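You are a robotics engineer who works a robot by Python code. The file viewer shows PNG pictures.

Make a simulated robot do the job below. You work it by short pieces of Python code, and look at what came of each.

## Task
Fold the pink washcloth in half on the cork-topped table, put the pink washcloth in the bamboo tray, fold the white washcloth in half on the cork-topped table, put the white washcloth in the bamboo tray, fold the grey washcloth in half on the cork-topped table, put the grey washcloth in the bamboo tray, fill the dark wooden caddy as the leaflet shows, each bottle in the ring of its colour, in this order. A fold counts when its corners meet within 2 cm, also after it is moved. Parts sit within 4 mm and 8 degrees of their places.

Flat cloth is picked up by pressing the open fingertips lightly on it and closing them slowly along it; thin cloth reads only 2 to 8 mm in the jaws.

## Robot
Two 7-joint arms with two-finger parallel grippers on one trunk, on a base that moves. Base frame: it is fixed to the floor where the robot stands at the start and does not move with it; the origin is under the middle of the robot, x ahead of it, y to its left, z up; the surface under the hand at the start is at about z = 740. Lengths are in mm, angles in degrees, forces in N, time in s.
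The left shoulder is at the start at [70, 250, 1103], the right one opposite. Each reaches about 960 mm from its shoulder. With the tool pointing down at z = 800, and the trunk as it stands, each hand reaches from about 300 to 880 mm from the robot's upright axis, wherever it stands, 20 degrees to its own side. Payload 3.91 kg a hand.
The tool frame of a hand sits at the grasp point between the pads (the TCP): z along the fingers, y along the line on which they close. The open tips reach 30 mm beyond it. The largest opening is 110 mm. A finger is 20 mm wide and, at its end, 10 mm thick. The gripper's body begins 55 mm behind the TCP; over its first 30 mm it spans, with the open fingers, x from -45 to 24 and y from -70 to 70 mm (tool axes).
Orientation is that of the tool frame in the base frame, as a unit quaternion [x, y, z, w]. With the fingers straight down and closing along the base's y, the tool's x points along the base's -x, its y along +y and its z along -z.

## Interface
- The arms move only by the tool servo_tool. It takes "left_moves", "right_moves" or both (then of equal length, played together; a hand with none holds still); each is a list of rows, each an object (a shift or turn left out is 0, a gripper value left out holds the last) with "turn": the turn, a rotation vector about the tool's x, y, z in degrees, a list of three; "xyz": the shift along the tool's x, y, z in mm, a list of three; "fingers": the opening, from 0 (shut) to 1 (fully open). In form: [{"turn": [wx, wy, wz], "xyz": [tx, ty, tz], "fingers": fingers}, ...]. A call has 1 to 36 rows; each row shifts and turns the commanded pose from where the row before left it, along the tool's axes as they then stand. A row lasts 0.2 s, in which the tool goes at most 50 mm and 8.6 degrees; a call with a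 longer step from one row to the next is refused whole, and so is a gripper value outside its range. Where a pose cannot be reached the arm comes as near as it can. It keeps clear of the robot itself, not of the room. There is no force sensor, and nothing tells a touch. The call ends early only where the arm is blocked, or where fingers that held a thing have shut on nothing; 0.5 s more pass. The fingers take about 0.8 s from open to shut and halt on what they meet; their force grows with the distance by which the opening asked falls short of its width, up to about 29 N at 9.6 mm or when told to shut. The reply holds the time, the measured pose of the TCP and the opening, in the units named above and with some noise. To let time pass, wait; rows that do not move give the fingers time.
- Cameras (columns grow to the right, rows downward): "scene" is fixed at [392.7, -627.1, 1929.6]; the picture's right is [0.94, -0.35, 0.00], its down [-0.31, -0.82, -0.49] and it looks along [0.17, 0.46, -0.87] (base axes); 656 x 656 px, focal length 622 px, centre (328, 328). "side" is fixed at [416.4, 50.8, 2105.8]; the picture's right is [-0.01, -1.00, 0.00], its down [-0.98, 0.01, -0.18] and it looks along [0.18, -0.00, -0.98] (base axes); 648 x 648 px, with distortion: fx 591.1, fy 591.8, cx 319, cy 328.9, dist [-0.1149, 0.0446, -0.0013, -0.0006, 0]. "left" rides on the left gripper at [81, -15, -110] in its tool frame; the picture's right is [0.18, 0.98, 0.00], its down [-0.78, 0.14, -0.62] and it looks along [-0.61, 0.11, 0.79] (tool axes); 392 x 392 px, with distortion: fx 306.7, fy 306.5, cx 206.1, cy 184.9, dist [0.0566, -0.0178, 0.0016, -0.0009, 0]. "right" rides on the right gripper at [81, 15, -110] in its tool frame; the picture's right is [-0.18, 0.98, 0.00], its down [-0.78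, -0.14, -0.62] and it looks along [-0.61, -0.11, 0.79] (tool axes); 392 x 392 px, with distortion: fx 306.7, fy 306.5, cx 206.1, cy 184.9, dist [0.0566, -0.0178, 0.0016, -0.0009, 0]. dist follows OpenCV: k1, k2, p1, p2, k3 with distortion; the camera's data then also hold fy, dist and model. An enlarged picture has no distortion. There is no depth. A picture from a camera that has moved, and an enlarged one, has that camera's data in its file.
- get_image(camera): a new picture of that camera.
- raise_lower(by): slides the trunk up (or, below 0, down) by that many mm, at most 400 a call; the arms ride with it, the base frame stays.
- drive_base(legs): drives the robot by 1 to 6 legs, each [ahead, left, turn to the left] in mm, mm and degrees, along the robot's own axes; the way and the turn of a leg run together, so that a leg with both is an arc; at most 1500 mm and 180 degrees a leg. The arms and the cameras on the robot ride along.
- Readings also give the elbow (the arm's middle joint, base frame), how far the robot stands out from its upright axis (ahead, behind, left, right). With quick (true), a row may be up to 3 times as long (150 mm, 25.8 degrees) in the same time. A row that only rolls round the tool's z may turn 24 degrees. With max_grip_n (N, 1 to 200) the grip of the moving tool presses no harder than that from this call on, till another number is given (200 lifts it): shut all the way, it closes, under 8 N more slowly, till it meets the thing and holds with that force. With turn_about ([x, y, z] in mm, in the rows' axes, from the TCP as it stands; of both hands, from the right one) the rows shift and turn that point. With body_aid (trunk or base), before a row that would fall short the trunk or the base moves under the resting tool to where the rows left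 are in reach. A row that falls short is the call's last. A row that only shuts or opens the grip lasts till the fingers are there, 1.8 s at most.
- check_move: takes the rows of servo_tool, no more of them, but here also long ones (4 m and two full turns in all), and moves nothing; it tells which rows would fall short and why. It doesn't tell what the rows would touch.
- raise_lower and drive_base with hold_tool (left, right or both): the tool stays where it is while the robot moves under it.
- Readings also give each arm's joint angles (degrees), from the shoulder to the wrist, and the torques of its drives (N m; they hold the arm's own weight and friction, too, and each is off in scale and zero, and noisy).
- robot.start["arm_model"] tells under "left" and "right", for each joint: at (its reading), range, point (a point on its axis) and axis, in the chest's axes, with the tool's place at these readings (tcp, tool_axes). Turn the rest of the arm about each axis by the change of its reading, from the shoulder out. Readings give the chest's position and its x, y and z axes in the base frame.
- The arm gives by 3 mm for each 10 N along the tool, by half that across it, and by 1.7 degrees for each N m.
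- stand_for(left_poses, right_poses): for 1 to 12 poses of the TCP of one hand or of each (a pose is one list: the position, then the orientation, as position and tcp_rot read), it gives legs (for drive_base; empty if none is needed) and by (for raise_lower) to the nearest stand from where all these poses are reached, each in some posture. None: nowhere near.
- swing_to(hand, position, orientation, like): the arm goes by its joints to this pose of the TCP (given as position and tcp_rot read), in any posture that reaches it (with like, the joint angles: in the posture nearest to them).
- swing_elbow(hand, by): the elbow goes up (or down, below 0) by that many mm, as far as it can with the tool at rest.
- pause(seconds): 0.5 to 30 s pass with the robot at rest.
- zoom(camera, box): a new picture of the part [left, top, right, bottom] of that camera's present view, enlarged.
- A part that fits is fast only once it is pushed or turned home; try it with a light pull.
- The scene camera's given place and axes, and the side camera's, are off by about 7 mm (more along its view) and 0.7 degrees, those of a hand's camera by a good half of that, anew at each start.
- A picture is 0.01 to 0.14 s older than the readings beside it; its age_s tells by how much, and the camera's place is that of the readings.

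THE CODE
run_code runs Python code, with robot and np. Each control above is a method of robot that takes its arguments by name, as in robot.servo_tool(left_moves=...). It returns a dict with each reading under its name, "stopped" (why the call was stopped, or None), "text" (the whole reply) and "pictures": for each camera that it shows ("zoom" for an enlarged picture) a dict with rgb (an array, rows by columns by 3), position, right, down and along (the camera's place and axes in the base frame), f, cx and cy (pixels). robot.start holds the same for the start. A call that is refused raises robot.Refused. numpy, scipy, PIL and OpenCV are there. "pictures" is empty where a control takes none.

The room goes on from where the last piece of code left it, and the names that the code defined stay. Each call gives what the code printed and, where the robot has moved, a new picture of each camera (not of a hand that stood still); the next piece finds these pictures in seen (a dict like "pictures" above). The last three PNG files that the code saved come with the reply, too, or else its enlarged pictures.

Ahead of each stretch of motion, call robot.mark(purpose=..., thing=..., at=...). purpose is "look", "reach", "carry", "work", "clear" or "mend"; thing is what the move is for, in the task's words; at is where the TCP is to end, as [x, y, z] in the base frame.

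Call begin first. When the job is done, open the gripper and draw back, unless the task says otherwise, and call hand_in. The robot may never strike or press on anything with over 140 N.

Request:
begin()

```text
The code runs in /workdir/runs/start0.
time_s: 0.0
left_position: [538.5, 167.1, 1074.9]
left_tcp_rot: [-0.003, 1.0, 0.002, -0.005]
left_opening: 109.9
left_joint angles: [110.8, 40.3, -91.7, 105.1, -71.3, 97.3, -113.9]
left_joint torques: [21.13, -3.43, 6.88, -3.04, -0.08, -0.31, 0.19]
left_elbow: [367.9, 493.1, 1215.0]
right_position: [536.5, -239.2, 1051.0]
right_tcp_rot: [-0.003, 1.0, -0.002, 0.002]
right_opening: 109.9
right_joint angles: [109.0, 50.0, -92.6, 108.7, -75.1, 97.4, -121.1]
right_joint torques: [18.39, -3.39, 9.78, -1.62, -0.1, -0.1, 0.1]
right_elbow: [327.8, -543.8, 1191.1]
trunk travel left (down, up): [-538.0, 402.0]
robot x, y, heading: [0.4, -0.1, 0.1]
stands out: [590.0, 290.0, 560.0, 620.0]
chest position: [4.3, -0.4, 1102.5]
chest axes: [[1.0, 0.0, -0.0039], [0.0, 1.0, 0.0003], [0.0039, -0.0003, 1.0]]
at 0 s; pictures: scene, right, left, side
```

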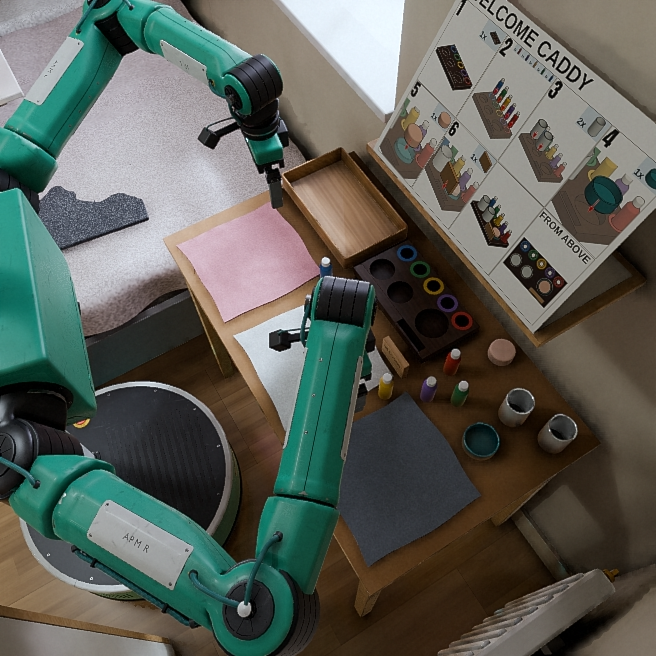

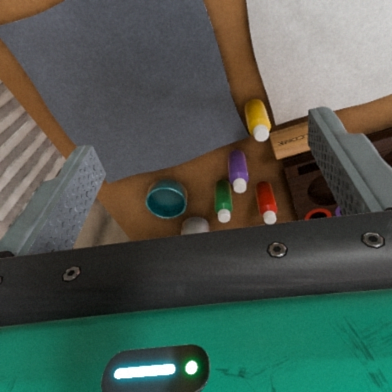

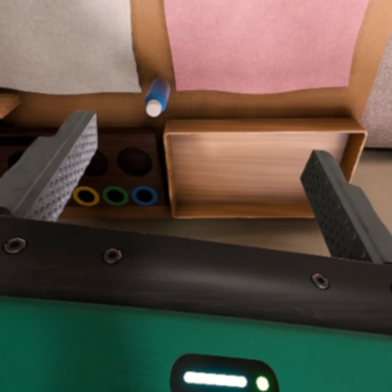

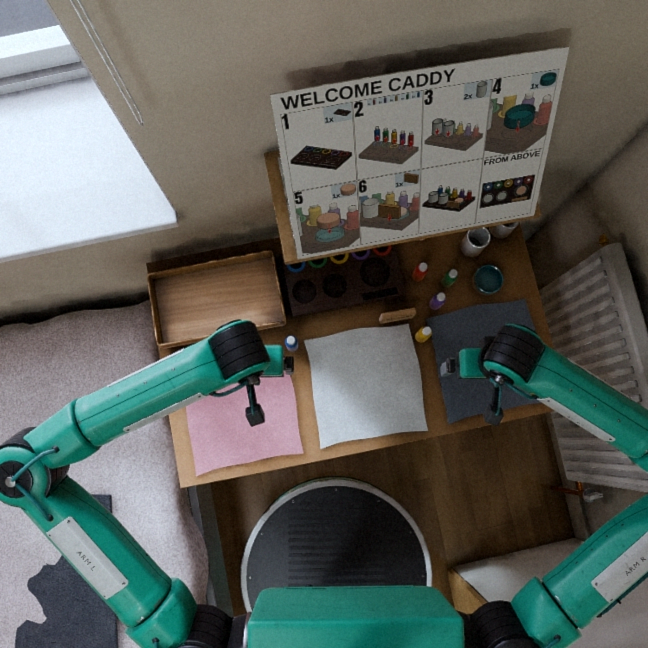

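```python
from PIL import Image
import cv2, os
def sv(p,name): Image.fromarray(np.asarray(p['rgb']).astype('uint8')).save(name)
print(robot.start.keys())
print(robot.start['arm_model'])
Z={}
for n,(c,b) in dict(a=('side',[265,35,425,265]),b=('side',[415,35,575,255]),c=('scene',[370,0,656,330])).items():
    r=robot.zoom(camera=c,box=b); Z[n]=r['pictures']['zoom']; sv(Z[n],n+'.png'); print(Z[n]['rgb'].shape, {k:v for k,v in Z[n].items() if k!='rgb'})
```

```text
dict_keys(['stopped', 'text', 'time_s', 'left_position', 'left_tcp_rot', 'left_opening', 'left_joint angles', 'left_joint torques', 'left_elbow', 'right_position', 'right_tcp_rot', 'right_opening', 'right_joint angles', 'right_joint torques', 'right_elbow', 'trunk travel left (down, up)', 'robot x, y, heading', 'stands out', 'chest position', 'chest axes', 'pictures', 'arm_model'])
{'left': {'at': [110.81, 40.25, -91.75, 105.12, -71.28, 97.35, -113.87], 'range': [[-66.0, 170.0], [-23.0, 147.0], [-147.0, 147.0], [2.0, 144.0], [-164.0, 164.0], [-115.0, 115.0], [-172.0, 172.0]], 'point': [[65.7, 174.7, 0.5], [65.7, 250.3, 0.5], [151.2, 327.9, 33.4], [362.9, 493.5, 114.1], [428.0, 394.9, 135.3], [530.4, 167.2, 166.7], [530.3, 167.3, 111.7]], 'axis': [[0.0, -1.0, 0.0003], [-0.3589, 0.0003, 0.9334], [-0.7124, -0.6462, -0.2738], [0.3404, 0.023, -0.94], [-0.4068, 0.9049, -0.1251], [0.9122, 0.4099, -0.0011], [0.0022, -0.0021, 1.0]], 'slides': [False, False, False, False, False, False, False], 'tcp': [530.0, 167.6, -23.3], 'tool_axes': [[-1.0, -0.0057, 0.0022], [-0.0057, 1.0, 0.0021], [-0.0022, 0.0021, -1.0]]}, 'right': {'at': [108.98, 50.01, -92.57, 108.67, -75.07, 97.39, -121.1], 'range': [[-66.0, 170.0], [-23.0, 147.0], [-147.0, 147.0], [2.0, 144.0], [-164.0, 164.0], [-115.0, 115.0], [-172.0, 172.0]], 'point': [[65.7, -174.1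, 0.6], [65.7, -249.7, 0.7], [138.5, -341.6, 26.1], [323.2, -543.3, 89.5], [399.2, -452.7, 110.3], [526.1, -237.9, 143.2], [526.7, -238.2, 88.2]], 'axis': [[0.0, -1.0, 0.0003], [0.329, -0.0003, -0.9443], [0.6068, -0.7662, 0.2116], [-0.2962, 0.0291, 0.9547], [0.5045, 0.8535, 0.1306], [-0.8599, 0.5103, -0.0125], [0.0117, -0.0047, -0.9999]], 'slides': [False, False, False, False, False, False, False], 'tcp': [528.3, -238.8, -46.8], 'tool_axes': [[-0.9999, -0.0073, -0.0117], [-0.0073, 1.0, -0.0048], [0.0117, -0.0047, -0.9999]]}}
(648, 648, 3) {'position': array([ 416.4,   50.8, 2105.8]), 'right': array([-0.0083, -1.    ,  0.    ]), 'down': array([-0.9833,  0.0082, -0.1817]), 'along': array([ 0.1817, -0.0015, -0.9834]), 'f': 1608.4, 'cx': 250.5, 'cy': 821.9, 'age_s': 0.085}
(648, 648, 3) {'position': array([ 416.4,   50.8, 2105.8]), 'right': array([-0.0083, -1.    ,  0.    ]), 'down': array([-0.9833,  0.0082, -0.1817]), 'along': array([ 0.1817, -0.0015, -0.9834]), 'f': 1647.4, 'cx': -183.8, 'cy': 854.4, 'age_s': 0.085}
(656, 656, 3) {'position': array([ 392.7, -627.1, 1929.6]), 'right': array([ 0.9369, -0.3495,  0.    ]), 'down': array([-0.3055, -0.819 , -0.4856]), 'along': array([ 0.1697,  0.455 , -0.8742]), 'f': 1237.2, 'cx': 4.0, 'cy': 652.0, 'age_s': 0.107}
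at 0 s; pictures: a.png, b.png, c.png
```

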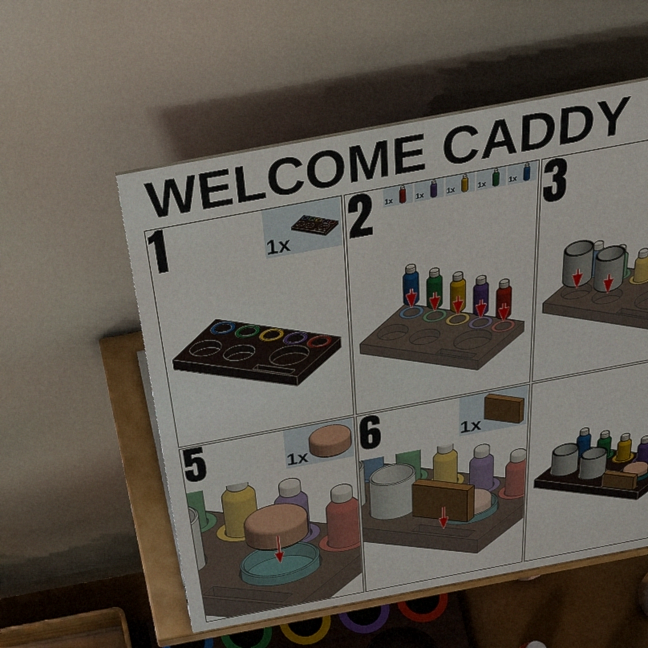

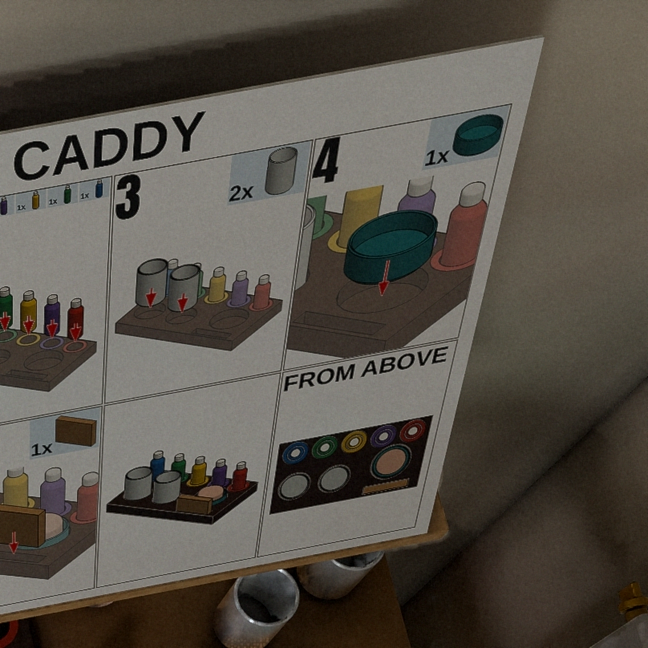

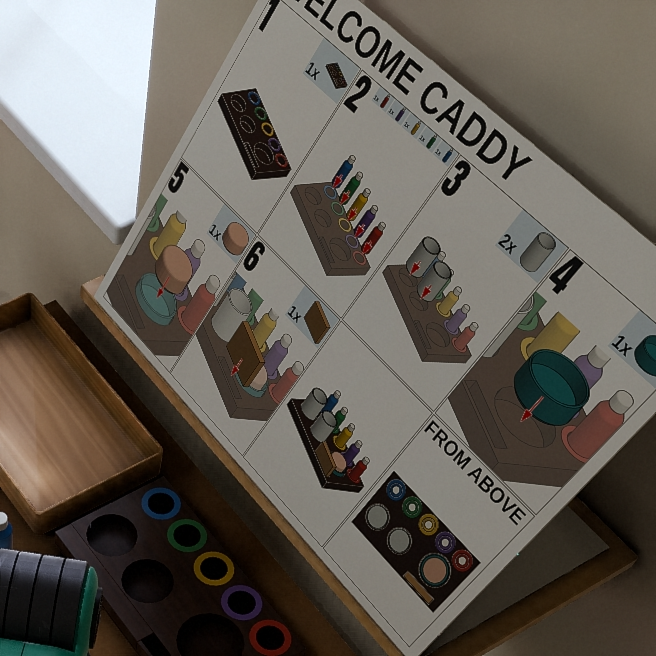

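```python
def zm(c,b,n,gain=None):
    r=robot.zoom(camera=c,box=b); p=r['pictures']['zoom']; Z[n]=p
    im=np.asarray(p['rgb']).astype(float)
    if gain: im=255*(im/255)**gain
    Image.fromarray(im.clip(0,255).astype('uint8')).save(n+'.png'); return p
zm('scene',[350,230,490,370],'a',.7)
zm('scene',[365,315,595,545],'b',.7)
zm('side',[275,200,535,460],'c',.7)
```

```text
at 0 s; pictures: a.png, b.png, c.png
```

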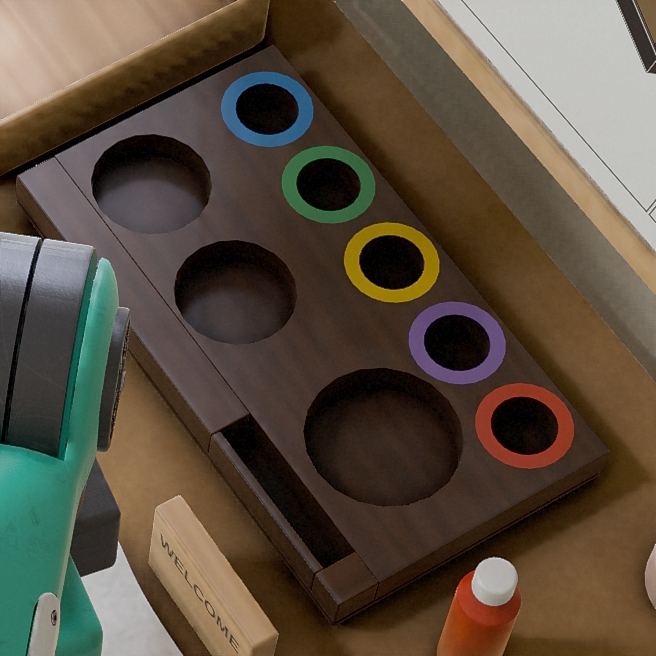

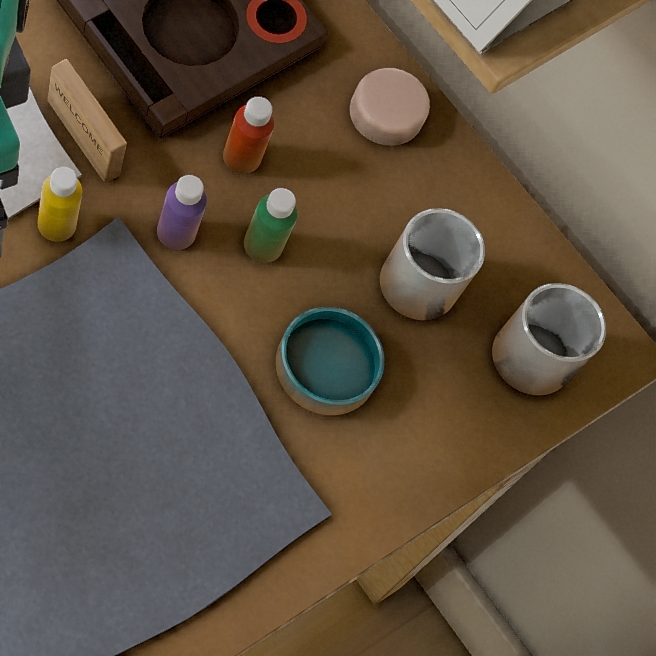

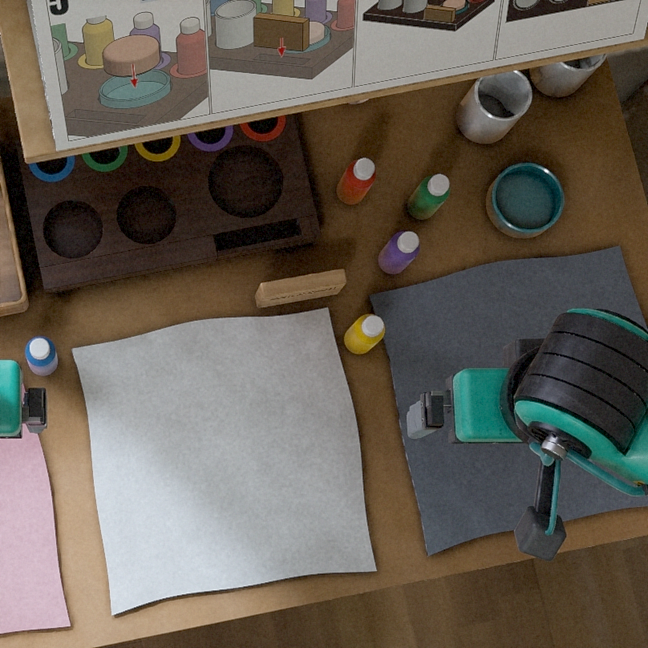

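```python
zm('side',[420,140,550,240],'d',.7)
zm('scene',[150,130,420,400],'e',.8)
zm('side',[130,230,390,490],'f',.8)
```

```text
at 0 s; pictures: d.png, e.png, f.png
```

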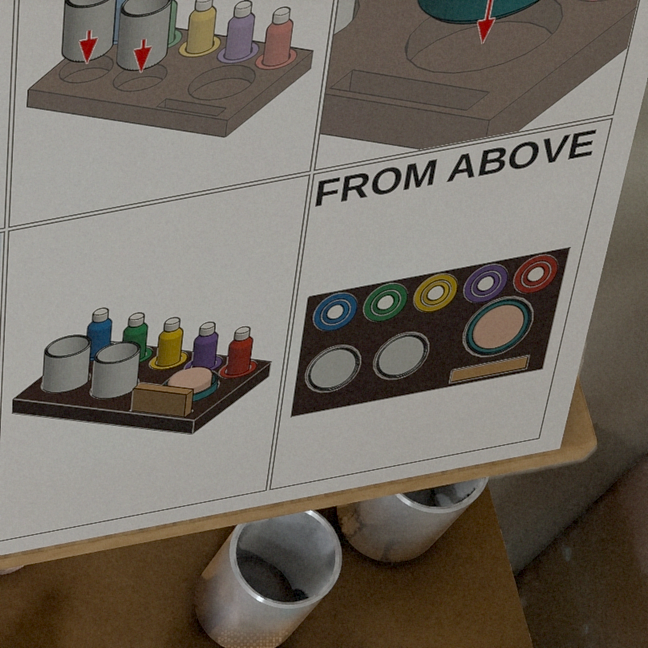

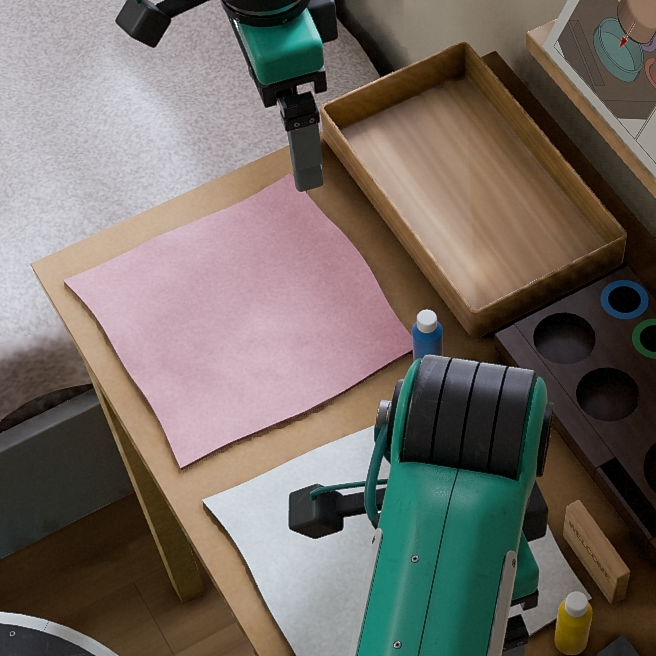

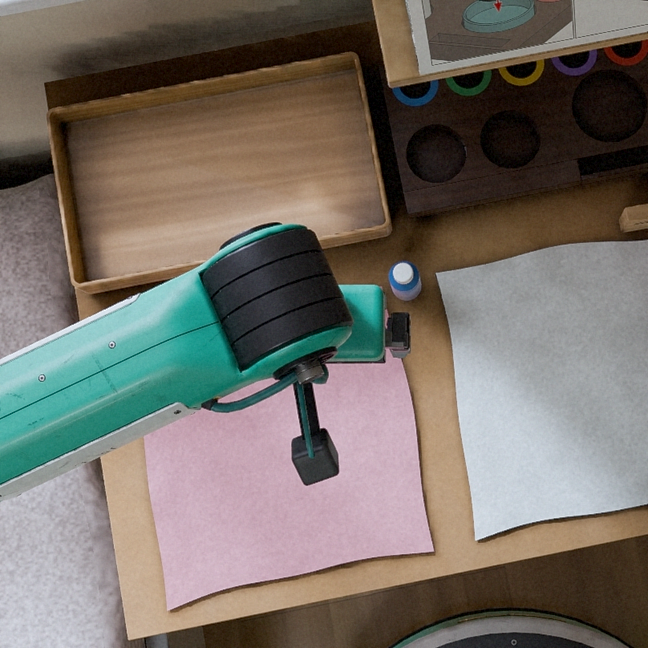

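```python
from scipy.spatial.transform import Rotation as Rot
from scipy.optimize import least_squares
np.set_printoptions(precision=1,suppress=True,linewidth=150)
S0=robot.start['pictures']
for k,v in S0.items(): print(k,{a:b for a,b in v.items() if a!='rgb'})
def camR(p):
    M=np.array([p['right'],p['down'],p['along']],float).T
    U,s,Vt=np.linalg.svd(M); return U@Vt
def ray(p,u,v):
    fx=p['f']; fy=p.get('fy',fx)
    if p.get('dist') is not None:
        K=np.array([[fx,0,p['cx']],[0,fy,p['cy']],[0,0,1]])
        x,y=cv2.undistortPoints(np.array([[[u,v]]],float),K,np.array(p['dist'],float))[0,0]
    else: x,y=(u-p['cx'])/fx,(v-p['cy'])/fy
    d=camR(p)@np.array([x,y,1.]); return np.array(p['position'],float),d/np.linalg.norm(d)
def onz(p,u,v,z):
    o,d=ray(p,u,v); return o+d*(z-o[2])/d[2]
def proj(p,X):
    X=np.atleast_2d(np.array(X,float)); c=(X-np.array(p['position']))@camR(p)
    x=c[:,0]/c[:,2]; y=c[:,1]/c[:,2]
    if p.get('dist') is not None:
        k1,k2,p1,p2,k3=p['dist']; r2=x*x+y*y; f=1+k1*r2+k2*r2*r2+k3*r2**3
        x,y=x*f+2*p1*x*y+p2*(r2+2*x*x),y*f+p1*(r2+2*y*y)+2*p2*x*y
    return np.c_[p['f']*x+p['cx'],p.get('fy',p['f'])*y+p['cy']].squeeze()
def tri(*obs):
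    A=np.zeros((3,3));b=np.zeros(3);rs=[]
    for p,u,v in obs:
        o,d=ray(p,u,v);P=np.eye(3)-np.outer(d,d);A+=P;b+=P@o;rs.append((o,P))
    X=np.linalg.solve(A,b); return X,[round(float(np.linalg.norm(P@(X-o))),1) for o,P in rs]
e,f,a,b,c=Z['e'],Z['f'],Z['a'],Z['b'],Z['c']
print('table NL',tri((e,31,265),(f,128,640)))
print('table FL',tri((e,496,52),(f,45,83)))
print('pink NL',tri((e,65,283),(f,168,610)))
print('pink NR',tri((e,181,467),(f,434,552)))
print('white NL',tri((e,203,500),(f,476,540)))
print('tray FL top',tri((e,464,43),(f,49,110)))
print('tray FR top',tri((e,626,234),(f,358,53)))
print('tray NR top',tri((e,474,314),(f,391,226)))
print('tray NL top',tri((e,322,106),(f,76,285)))
print('shelf FL',tri((e,527,35),(f,389,83)))
print('blue cap',tri((e,427,319),(f,403,273)))
print('shelf FR',tri((b,497,82),(Z['d'],597,448)))
print('red cap',tri((b,258,108),(c,364,167)))
print('green cap',tri((b,282,200),(c,439,184)))
print('purple cap',tri((b,190,187),(c,408,242)))
print('yellow cap',tri((b,64,179),(c,373,325)))
print('grey FL',tri((b,118,218),(c,370,295)))
print('grey FR',tri((b,331,515),(c,619,247)))
print('dish',tri((b,333,355),(c,529,197)))
print('hole1',tri((a,151,184),(c,73,229)))
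print('hole2',tri((a,236,292),(c,146,214)))
print('hole3',tri((a,383,437),(c,246,181)))
```

```text
scene {'position': array([ 392.7, -627.1, 1929.6]), 'right': array([ 0.9, -0.3,  0. ]), 'down': array([-0.3, -0.8, -0.5]), 'along': array([ 0.2,  0.5, -0.9]), 'f': 622.3, 'cx': 328.0, 'cy': 328.0, 'age_s': 0.107}
right {'position': array([ 455.1, -225. , 1161.1]), 'right': array([ 0.2,  1. , -0. ]), 'down': array([ 0.8, -0.1,  0.6]), 'along': array([ 0.6, -0.1, -0.8]), 'f': 306.7, 'cx': 206.1, 'cy': 184.9, 'fy': 306.5, 'dist': array([ 0.1, -0. ,  0. , -0. ,  0. ]), 'model': 'radial', 'age_s': 0.105}
left {'position': array([ 458.2,  151.8, 1185. ]), 'right': array([-0.2,  1. ,  0. ]), 'down': array([0.8, 0.1, 0.6]), 'along': array([ 0.6,  0.1, -0.8]), 'f': 306.7, 'cx': 206.1, 'cy': 184.9, 'fy': 306.5, 'dist': array([ 0.1, -0. ,  0. , -0. ,  0. ]), 'model': 'radial', 'age_s': 0.089}
side {'position': array([ 416.4,   50.8, 2105.8]), 'right': array([-0., -1.,  0.]), 'down': array([-1. ,  0. , -0.2]), 'along': array([ 0.2, -0. , -1. ]), 'f': 591.1, 'cx': 319.0, 'cy': 328.9, 'fy': 591.8, 'dist': array([-0.1,  0. , -0. , -0. ,  0. ]), 'model': 'radial', 'age_s': 0.085}
table NL (array([321.9, 366.7, 729.7]), [18.1, 18.1])
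table FL (array([855.4, 467.2, 730.4]), [18.0, 18.0])
pink NL (array([348.4, 329.9, 734. ]), [17.8, 17.8])
pink NR (array([398.3,  84.6, 743.8]), [17.3, 17.3])
white NL (array([408.1,  45.9, 742.2]), [16.6, 16.6])
tray FL top (array([812.4, 448.3, 776.9]), [16.0, 16.0])
tray FR top (array([862.8, 153.1, 788.9]), [16.1, 16.1])
tray NR top (array([696.2, 122. , 782.9]), [16.4, 16.4])
tray NL top (array([644.3, 413.8, 782.2]), [17.7, 17.7])
shelf FL (array([ 724.5,  104.4, 1135.7]), [13.1, 13.1])
blue cap (array([645.7, 109.3, 817.3]), [16.1, 16.1])
shelf FR (array([ 805.5, -346.6, 1142.7]), [11.9, 11.9])
red cap (array([ 810.9, -191.4,  820.8]), [14.5, 14.5])
green cap (array([ 794.5, -260.1,  821.2]), [15.0, 15.0])
purple cap (array([ 740.4, -229. ,  819.8]), [15.3, 15.3])
yellow cap (array([ 663. , -193.2,  819.3]), [14.8, 14.8])
grey FL (array([ 706.3, -205.9,  744.2]), [15.2, 15.2])
grey FR (array([ 751.9, -450.2,  743.7]), [15.3, 15.3])
dish (array([ 795.2, -358. ,  769.8]), [14.8, 14.8])
hole1 (array([770.4,  79.5, 763.2]), [16.2, 16.2])
hole2 (array([784.6,   9.3, 762.3]), [15.9, 15.9])
hole3 (array([815.5, -87.6, 764.9]), [15.5, 15.5])
at 0 s; pictures: none, as the robot has not moved
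```

```python
zm('left',[0,0,230,230],'l1',.7)
zm('left',[160,0,390,230],'l2',.8)
zm('right',[130,60,330,260],'r1',.7)
```

```text
at 0 s; pictures: l1.png, l2.png, r1.png
```

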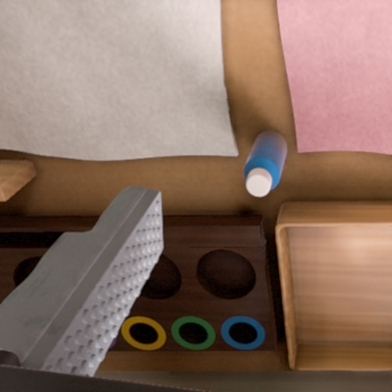

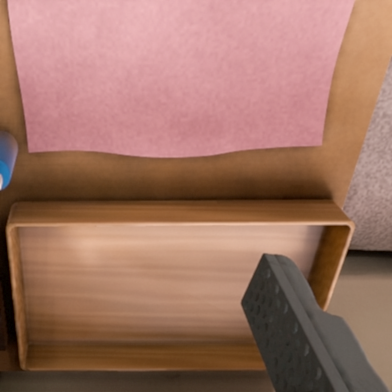

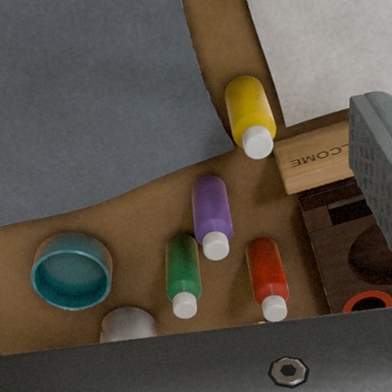

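```python
CAL={k:np.zeros(6) for k in ['scene','side','left','right']}
def fix(p,cam,cal=None):
    d=(cal or CAL)[cam]; R=camR(p); q=dict(p)
    q['position']=np.array(p['position'])+R@d[:3]
    R2=R@Rot.from_rotvec(np.radians(d[3:])).as_matrix()
    q['right'],q['down'],q['along']=R2.T; return q
CM=dict(a='scene',b='scene',e='scene',c='side',d='side',f='side',l1='left',l2='left',r1='right')
PIC={k:(Z[k],CM[k]) for k in CM}
PIC['R0']=(S0['right'],'right');PIC['L0']=(S0['left'],'left')
OBS={
'tabNL':[('e',31,265),('f',128,640)],
'tabFL':[('e',496,52),('f',45,83)],
'pinkNL':[('e',65,283),('f',168,610)],
'pinkNR':[('e',181,467),('f',434,552)],
'pinkFL':[('e',290,173),('l2',323,145)],
'whiteNL':[('e',203,500),('f',476,540)],
'whiteFL':[('f',436,272),('c',72,348),('l1',238,155)],
'whiteFR':[('b',82,177),('c',329,308),('r1',286,126)],
'greyFL':[('b',118,218),('c',370,295),('r1',235,149)],
'greyFR':[('b',331,515),('c',619,247),('R0',107,182)],
'shelfFL':[('e',527,35),('f',389,83)],
'shelfFR':[('b',497,82),('d',597,448)],
'capB':[('e',427,319),('f',403,273),('l1',258,182)],
'capR':[('b',258,108),('c',364,167),('r1',274,309)],
'capG':[('b',282,200),('c',439,184),('r1',185,306)],
'capP':[('b',190,187),('c',408,242),('r1',216,247)],
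'capY':[('b',64,179),('c',373,325),('r1',258,145)],
'dish':[('b',333,355),('c',529,197),('r1',70,279)],
'h1':[('a',151,184),('c',73,229),('l1',227,273)],
'h2':[('a',236,292),('c',146,214)],
'h3':[('a',383,437),('c',246,181)],
'rB':[('a',267,109),('l1',243,332)],
'rG':[('a',328,185),('l1',193,333)],
'rY':[('a',392,262),('l1',144,333)],
}
GRP={'tab':['tabNL','tabFL'],'cl':['pinkNL','pinkNR','pinkFL','whiteNL','whiteFL','whiteFR','greyFL','greyFR'],'cap':['capB','capR','capG','capP','capY'],'cad':['h1','h2','h3','rB','rG','rY']}
def BA(OBS,GRP,fixed={},verbose=True):
    cams=['scene','side','left','right']; names=list(OBS)
    X0=[]
    for n in names:
        X0.append(fixed[n][0] if n in fixed else tri(*[(fix(*PIC[k]),u,v) for k,u,v in OBS[n]])[0])
    x0=np.r_[np.concatenate([CAL[c] for c in cams]),np.ravel(X0)]
    def res(x):
        cal={c:x[6*i:6*i+6] for i,c in enumerate(cams)}
        X=dict(zip(names,x[24:].reshape(-1,3))); r=[]
        P={k:fix(*PIC[k],cal) for k in set(o[0] for n in names for o in OBS[n])}
        for n in names:
            for k,u,v in OBS[n]: r+=list((proj(P[k],X[n])-[u,v])/1.2)
            if n in fixed: r+=list((X[n]-fixed[n][0])/fixed[n][1])
        for c in cams:
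            s=1 if c in('scene','side') else .55
            r+=list(cal[c]/(s*np.array([5,5,9,.5,.5,.5])))
        for g,l in GRP.items():
            z=np.array([X[n][2] for n in l]); r+=list((z-z.mean())/(1.5 if g=='cl' else .4))
        return np.array(r)
    s=least_squares(res,x0,loss='soft_l1')
    for i,c in enumerate(cams): CAL[c]=s.x[6*i:6*i+6]
    X=dict(zip(names,s.x[24:].reshape(-1,3)))
    if verbose:
        for c in cams: print(c,np.round(CAL[c],2).tolist())
        for n in names: print(n,X[n],[ (k,np.round(proj(fix(*PIC[k]),X[n])-[u,v],1).tolist()) for k,u,v in OBS[n]])
    return X
PT=BA(OBS,GRP)
```

```text
scene [-3.06, 3.79, -2.24, -0.02, -1.17, -0.03]
side [-2.28, -1.62, -0.39, 0.01, -0.08, -0.18]
left [-1.57, 2.6, -1.46, -0.12, -0.17, -0.18]
right [0.95, -2.05, 1.37, 0.15, 0.02, -0.02]
tabNL [304.9 370.7 733. ] [('e', [-0.2, -0.2]), ('f', [0.2, -0.1])]
tabFL [836.8 473.1 733.1] [('e', [-0.1, 0.3]), ('f', [-0.2, -0.1])]
pinkNL [331.9 332.9 739.7] [('e', [-0.4, -1.0]), ('f', [0.8, -0.1])]
pinkNR [383.3  90.  741. ] [('e', [-0.4, 1.1]), ('f', [-0.6, -0.7])]
pinkFL [579.3 385.7 740.4] [('e', [0.4, -0.3]), ('l2', [-0.0, -0.4])]
whiteNL [393.4  50.9 740.7] [('e', [0.0, 0.4]), ('f', [-0.3, -0.1])]
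whiteFL [644.5  88.  740.3] [('f', [-0.5, 0.3]), ('c', [0.0, -0.4]), ('l1', [-0.4, -0.1])]
whiteFR [ 681.9 -159.4  740.1] [('b', [-0.4, -0.8]), ('c', [-0.3, 0.0]), ('r1', [-1.5, 0.2])]
greyFL [ 694.1 -199.1  740.7] [('b', [0.6, -0.7]), ('c', [-0.5, 0.2]), ('r1', [-1.0, -0.6])]
greyFR [ 741.2 -444.3  740.3] [('b', [-0.2, -0.2]), ('c', [1.2, -0.5]), ('R0', [0.9, -0.8])]
shelfFL [ 712.9  110.2 1135.1] [('e', [-0.1, 0.0]), ('f', [0.0, -0.1])]
shelfFR [ 798.6 -340.7 1136.6] [('b', [-0.3, 0.1]), ('d', [0.0, -0.2])]
capB [631.3 115.1 816.4] [('e', [-0.1, 0.6]), ('f', [0.3, 0.1]), ('l1', [0.5, 0.4])]
capR [ 799.  -184.4  816.3] [('b', [0.4, 0.2]), ('c', [-0.1, 1.1]), ('r1', [0.3, 0.5])]
capG [ 783.6 -253.2  816.3] [('b', [-0.2, 0.0]), ('c', [-0.1, -0.2]), ('r1', [-0.2, 0.1])]
capP [ 729.  -222.8  816.3] [('b', [-0.3, 0.2]), ('c', [0.5, -0.6]), ('r1', [0.4, -0.1])]
capY [ 651.  -187.7  816.3] [('b', [0.3, 0.4]), ('c', [0.5, 0.2]), ('r1', [0.9, 0.0])]
dish [ 784.4 -351.4  764.7] [('b', [0.2, -0.1]), ('c', [0.1, 0.3]), ('r1', [0.0, -0.1])]
h1 [755.9  87.1 761.1] [('a', [-0.1, 0.1]), ('c', [-0.7, 0.4]), ('l1', [-0.8, 0.9])]
h2 [770.3  16.1 761.1] [('a', [0.2, -0.2]), ('c', [0.2, 0.4])]
h3 [802.4 -80.  761.2] [('a', [0.3, 0.1]), ('c', [-0.5, 0.6])]
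rB [825.8 108.1 761.2] [('a', [-0.0, 0.2]), ('l1', [0.4, 0.3])]
rG [835.6  56.6 761.2] [('a', [0.2, -0.0]), ('l1', [0.2, -0.6])]
rY [846.    5.8 761.1] [('a', [-0.0, -0.2]), ('l1', [-0.3, -0.1])]
at 0 s; pictures: none, as the robot has not moved
```

```python
zm('scene',[155,225,265,335],'g',.9)
zm('scene',[190,100,310,220],'h',.7)
zm('side',[160,380,648,648],'i',.6)
```

```text
at 0 s; pictures: g.png, h.png, i.png
```

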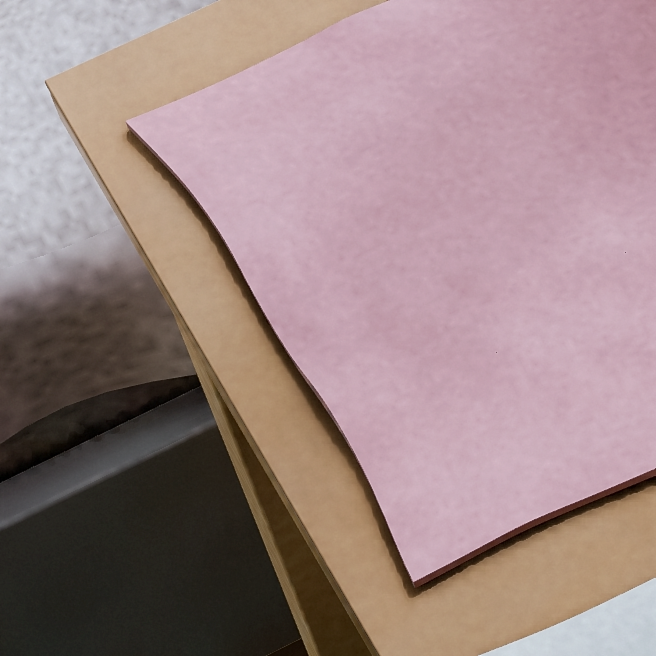

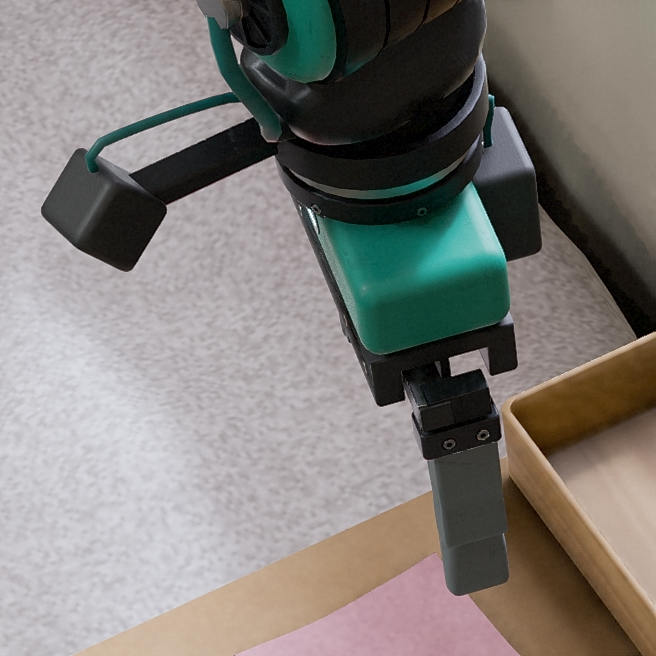

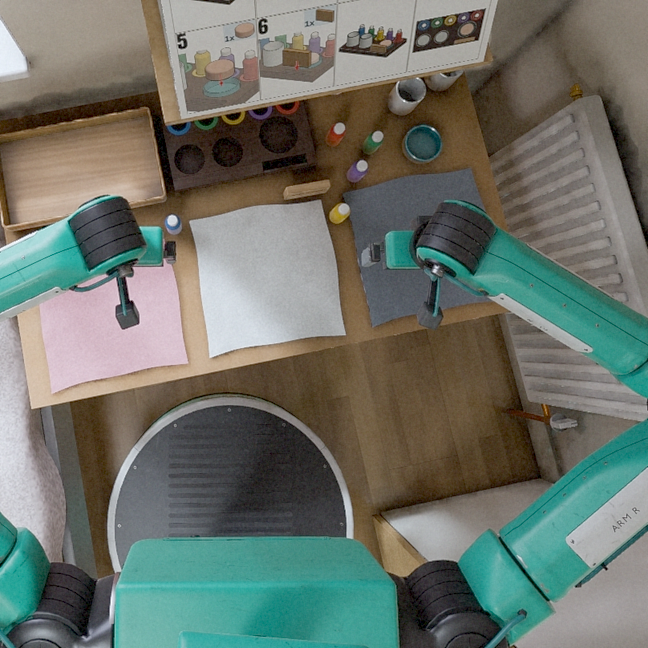

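```python
PIC['g']=(Z['g'],'scene');PIC['h']=(Z['h'],'scene');PIC['i']=(Z['i'],'side');PIC['SC0']=(S0['scene'],'scene');PIC['SD0']=(S0['side'],'side')
def F(k): return fix(*PIC[k])
def T3(*o): return tri(*[(F(k),u,v) for k,u,v in o])
TH=np.degrees(np.arctan2(*(PT['tabFL']-PT['tabNL'])[1::-1])); print(TH)
Rt=Rot.from_euler('z',TH,degrees=True).as_matrix()
def W(u,v,z): return Rt@np.array([u,v,z],float)
def U(X): return np.asarray(X)@Rt
for k,v in PT.items(): print(k,U(v))
print('valve',U(T3(('SC0',612,573),('i',577,92))[0]))
print('radiator',U(T3(('SC0',598,570),('i',598,97))[0]))
print('white thing',U(onz(F('i'),375,515,450)),U(onz(F('i'),375,515,750)))
print('bed',U(onz(F('i'),65,500,480)),U(onz(F('i'),65,405,300)))
for n,o in dict(trFL=[('e',464,43),('f',49,110)],trFR=[('e',626,234),('f',358,53)],trNR=[('e',474,314),('f',391,226)],trNL=[('e',322,106),('f',76,285)]).items(): print(n,U(T3(*o)[0]))
print('pinkFR',U(onz(F('l2'),28,152,740)))
print('whiteNR',U(onz(F('c'),376,571,740)),'greyNL',U(onz(F('c'),428,555,740)),'greyNR',U(onz(F('SC0'),370,566,740)))
print('tabFR',U(onz(F('SC0'),599,443,735)),'tabNR',U(onz(F('SC0'),366,595,735)))
for q in [(262,283),(345,270),(346,284),(265,299)]: print('card',U(onz(F('c'),*q,785)))
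print('card top', U(T3(('b',60,65),('c',260,291))[0]),U(T3(('b',118,146),('c',346,276))[0]))
AM=robot.start['arm_model']
def fk(h,q):
    m=AM[h];R=np.eye(3);t=np.zeros(3);pts=[]
    for i in range(7):
        p=R@np.array(m['point'][i])+t; ax=R@np.array(m['axis'][i]); pts.append(p)
        Ri=Rot.from_rotvec(ax/np.linalg.norm(ax)*np.radians(q[i]-m['at'][i])).as_matrix()
        R=Ri@R; t=Ri@(t-p)+p
    return R@np.array(m['tcp'])+t, R@np.array(m['tool_axes']).T, np.array(pts)
print(fk('left',robot.start['left_joint angles']))
print(robot.check_move(left_moves=[{'xyz':[0,0,100]}]))
```

```text
10.900944766559832
tabNL [369.5 306.3 733. ]
tabFL [911.2 306.3 733.1]
pinkNL [388.8 264.1 739.7]
pinkNR [393.4  15.9 741. ]
pinkFL [641.8 269.2 740.4]
whiteNL [396.  -24.4 740.7]
whiteFL [649.5 -35.5 740.3]
whiteFR [ 639.5 -285.5  740.1]
greyFL [ 644.  -326.8  740.7]
greyFR [ 643.8 -576.5  740.3]
shelfFL [ 720.9  -26.6 1135.1]
shelfFR [ 719.8 -485.6 1136.6]
capB [641.7  -6.3 816.4]
capR [ 749.7 -332.2  816.3]
capG [ 721.6 -396.8  816.3]
capP [ 673.7 -356.7  816.3]
capY [ 603.8 -307.4  816.3]
dish [ 703.8 -493.4  764.7]
h1 [758.7 -57.4 761.1]
h2 [ 759.4 -129.8  761.1]
h3 [ 772.8 -230.3  761.2]
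rB [831.4 -50.  761.2]
rG [ 831.2 -102.4  761.2]
rY [ 831.8 -154.3  761.1]
valve [ 746.6 -802.8  763.6]
radiator [ 702.  -782.1  850.9]
white thing [   4.5 -302.   450. ] [  79.9 -252.2  750. ]
bed [165.4 327.1 480. ] [346.7 332.4 300. ]
trFL [865.6 294.9 780.7]
trFR [862.5  -2.9 788.6]
trNR [693.5  -2.8 782.6]
trNL [695.1 292.7 785.2]
pinkFR [647.3  16.4 740. ]
whiteNR [ 387.3 -273.5  740. ] greyNL [ 392.2 -324.5  740. ] greyNR [ 395.7 -574.8  740. ]
tabFR [ 907.9 -613.3  735. ] tabNR [ 364.  -611.5  735. ]
card [ 667.6 -221.1  785. ]
card [ 664.7 -300.   785. ]
card [ 651.4 -297.9  785. ]
card [ 652.2 -220.6  785. ]
card top [ 661.2 -218.   783.6] [ 657.3 -297.8  793.9]
(array([530.3, 167.8, -23. ]), array([[-1., -0., -0.],
       [-0.,  1.,  0.],
       [ 0.,  0., -1.]]), array([[ 65.7, 174.7,   0.5],
       [ 65.7, 250.3,   0.5],
       [151.1, 328. ,  33.4],
       [362.7, 493.8, 114. ],
       [427.9, 395.3, 135.3],
       [530.5, 167.7, 167. ],
       [530.4, 167.7, 112. ]]))
{'stopped': None, 'text': 'every row is in reach', 'every row is in reach': '', 'pictures': {}}
at 0 s; pictures: scene, side
```

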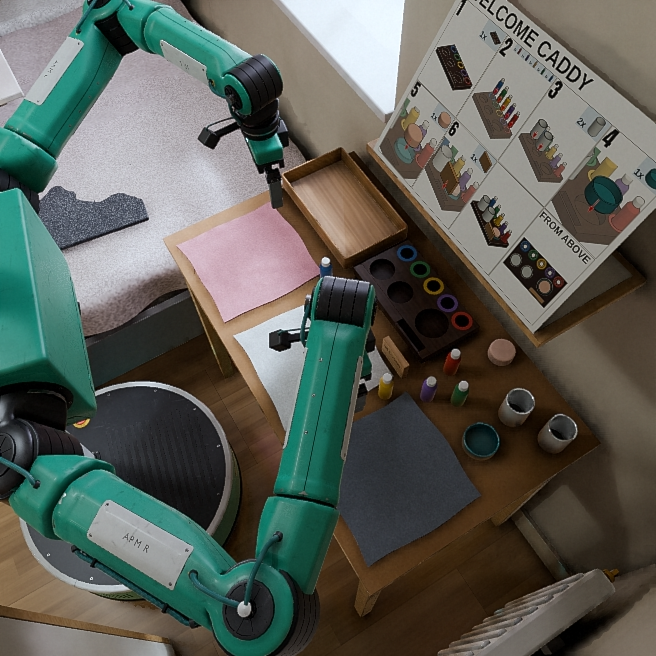

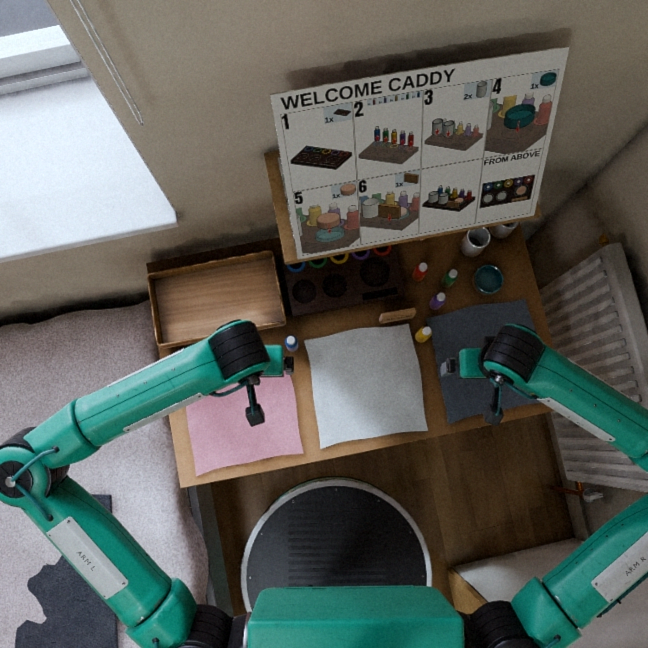

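```python
ST=dict(robot.start)
def pose(h,r=None):
    r=r or ST; return np.array(r[h+'_position'],float),Rot.from_quat(r[h+'_tcp_rot'])
def on_tool_plane(p,u,v,h,ax,val):
    P,R=pose(h); o,d=ray(p,u,v); o=R.inv().apply(o-P); d=R.inv().apply(d); return o+d*(val-o[ax])/d[ax]
h=F('h')
print('box low',on_tool_plane(h,540,250,'left',0,-45),'box top',on_tool_plane(h,536,170,'left',0,-45))
print('tip',on_tool_plane(h,478,592,'left',1,-65),'step',on_tool_plane(h,476,540,'left',1,-65), 'clamp',on_tool_plane(h,462,453,'left',1,-70))
print('rail',on_tool_plane(h,380,405,'left',1,-70),on_tool_plane(h,517,368,'left',1,-70))
for q in [(42,208),(128,270),(167,208),(80,148)]: print('cam',on_tool_plane(h,*q,'left',1,-25))
f=F('f')
for q in [(291,440),(326,430),(339,476),(303,486)]: print('cam side',on_tool_plane(f,*q,'left',2,-125))
# orientation helper: yaw = table-frame azimuth of tool x; fwd = fingers lean to +u; lat = fingers lean to +v
def ORI(yaw,fwd=0,lat=0):
    R0=Rot.from_euler('z',yaw,degrees=True)*Rot.from_euler('x',180,degrees=True)
    return Rot.from_matrix(Rt)*Rot.from_euler('y',-fwd,degrees=True)*Rot.from_euler('x',lat,degrees=True)*R0
def TCP(tip,R,off=30): return W(*tip)-R.apply([0,0,off])
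def rowsto(P0,R0,poses):
    rows=[]
    for p in poses:
        P,R=p[0],p[1]
        row={'xyz':[float(x) for x in R0.inv().apply(P-P0)],'turn':[float(x) for x in np.degrees((R0.inv()*R).as_rotvec())]}
        if len(p)>2 and p[2] is not None: row['fingers']=float(np.clip(p[2]/110,0,1))
        rows.append(row); P0,R0=P,R
    return rows
print(U(ORI(-90,20,0).apply([0,0,1])*100),U(ORI(-90,0,10).apply([0,0,1])*100))
for lat in (0,5,10):
    RL,RR=ORI(-90,0,-lat),ORI(90,0,lat)
    L=[(TCP((520,280,950),RL),RL),(TCP((500,252,800),RL),RL)]
    R_=[(TCP((520,-100,950),RR),RR),(TCP((500,32,800),RR),RR)]
    print(lat,robot.check_move(left_moves=rowsto(*pose('left'),L),right_moves=rowsto(*pose('right'),R_))['text'])
```

```text
box low [-45.  -12.5 -62. ] box top [-45.  -15.7 -98.3]
tip [  0.1 -65.   27.3] step [ -1.3 -65.    1.9] clamp [  1.  -70.  -45.3]
rail [ 24.6 -70.  -75.7] [-19.2 -70.  -75.3]
cam [ 105.9  -25.  -142.4]
cam [  85.6  -25.  -110.9]
cam [  70.4  -25.  -130.4]
cam [  91.2  -25.  -160.2]
cam side [  76.7   -0.2 -125. ]
cam side [  70.8  -21.8 -125. ]
cam side [  99.1  -30.1 -125. ]
cam side [ 105.    -7.9 -125. ]
[ 34.2   0.  -94. ] [ -0.   17.4 -98.5]
0 every row is in reach
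5 every row is in reach
10 every row is in reach
at 0 s; pictures: scene, side
```

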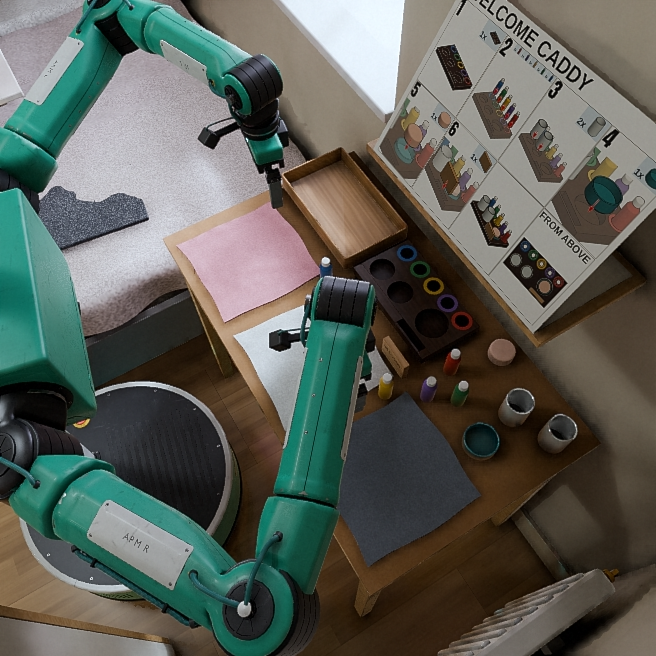

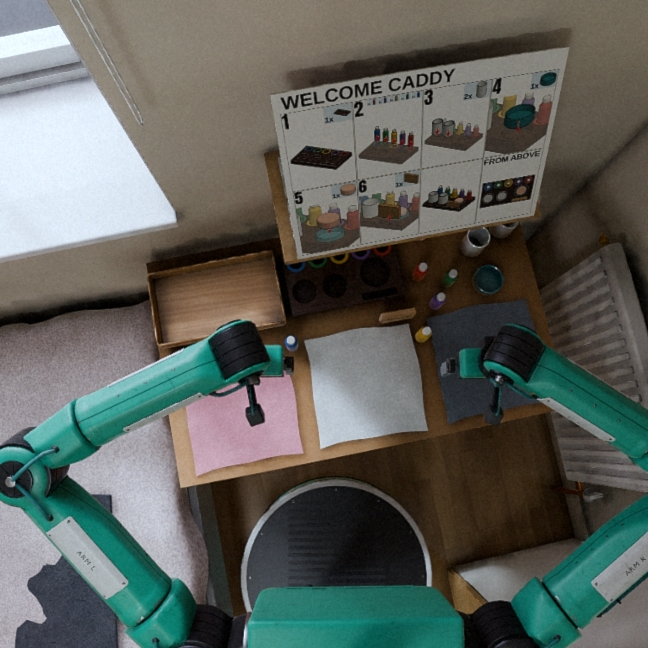

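```python
for z in (300,450,600,750,900):
    X=onz(F('i'),375,515,z); print(z,U(X),proj(F('SC0'),X))
print('chest',T3(('SC0',20,190),('i',145,540)),T3(('SC0',68,275),('i',360,540)))
zm('scene',[0,480,260,656],'g',.6)
zm('side',[400,480,648,648],'h2',.6)
```

```text
300 [ -33.1 -326.9  300. ] [158.4 596.7]
450 [   4.5 -302.   450. ] [152.4 569.8]
600 [  42.2 -277.1  600. ] [145.4 538.4]
750 [  79.9 -252.2  750. ] [137.  500.9]
900 [ 117.5 -227.3  900. ] [126.9 455.6]
chest (array([ 180.2,  123.8, 1222.3]), [21.8, 21.8]) (array([ 217.8, -103.3, 1284.1]), [1.2, 1.2])
at 0 s; pictures: g.png, h2.png
```

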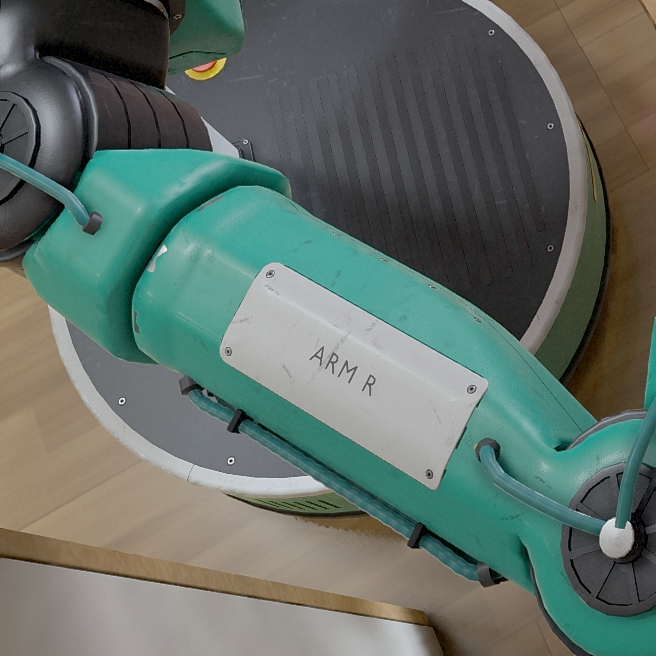

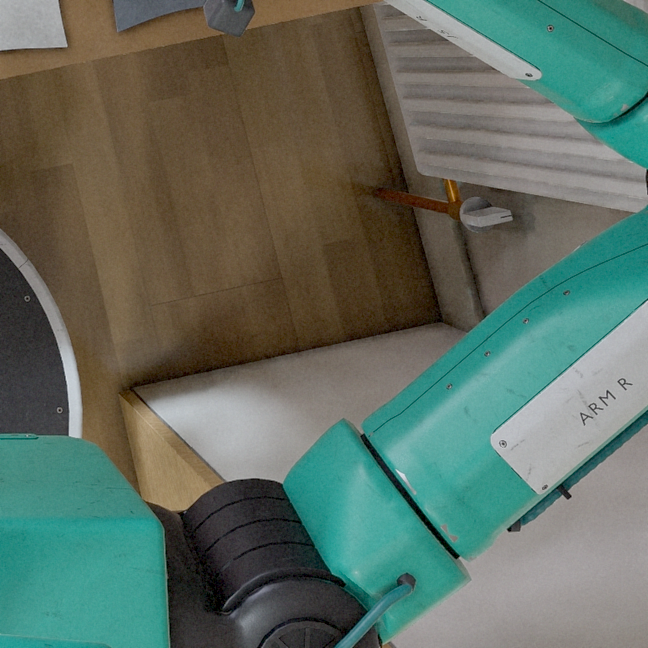

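```python
def chk(L=None,R_=None):
    kw={}
    if L: kw['left_moves']=rowsto(*pose('left'),L)
    if R_: kw['right_moves']=rowsto(*pose('right'),R_)
    return robot.check_move(**kw)['text']
def PZ(u,v,z,yaw,fwd=0,lat=0,g=None):
    R=ORI(yaw,fwd,lat); return (TCP((u,v,z),R),R,g)
for un,fw in [(392,0),(392,30),(392,45),(312,0),(312,20),(312,30),(280,20)]:
    print(un,fw,chk([PZ(560,280,950,-90),PZ(635,252,740,-90,0,-4),PZ(520,252,860,-90,fw/2,-4),PZ(un,252,750,-90,fw,-4)],[PZ(520,-100,950,90),PZ(635,32,740,90,0,4),PZ(520,32,860,90,fw/2,4),PZ(un,32,750,90,fw,4)]))
```

```text
392 0 every row is in reach
392 30 left hand would fall short: row 4 (row 4: joint 4 at its end (1 is at the shoulder); short by 93.0 mm and 7.0 degrees; the last pose is in reach with the trunk moved by 100.0 mm; with body_aid the robot looks for a place from which the rows are in reach)
392 45 left hand would fall short: row 4 (row 4: joint 4 at its end (1 is at the shoulder); short by 132.0 mm and 16.0 degrees; the last pose is in reach with the trunk moved by 50.0 mm; with body_aid the robot looks for a place from which the rows are in reach)
312 0 left hand would fall short: row 4 (row 4: joint 4 at its end (1 is at the shoulder); short by 70.0 mm and 0.0 degrees; the last pose is in reach with the trunk moved by 100.0 mm; with body_aid the robot looks for a place from which the rows are in reach)
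312 20 left hand would fall short: row 4 (row 4: joint 4 at its end (1 is at the shoulder); short by 143.0 mm and 6.0 degrees; the last pose is in reach with the trunk moved by 150.0 mm; with body_aid the robot looks for a place from which the rows are in reach)
312 30 left hand would fall short: row 4 (row 4: joint 4 at its end (1 is at the shoulder); short by 170.0 mm and 11.0 degrees; the last pose is in reach with the trunk moved by 100.0 mm; with body_aid the robot looks for a place from which the rows are in reach)
280 20 left hand would fall short: row 4 (row 4: joint 4 at its end (1 is at the shoulder); short by 175.0 mm and 7.0 degrees; the last pose is in reach with the trunk moved by 150.0 mm; with body_aid the robot looks for a place from which the rows are in reach)
at 0 s; pictures: scene, side
```

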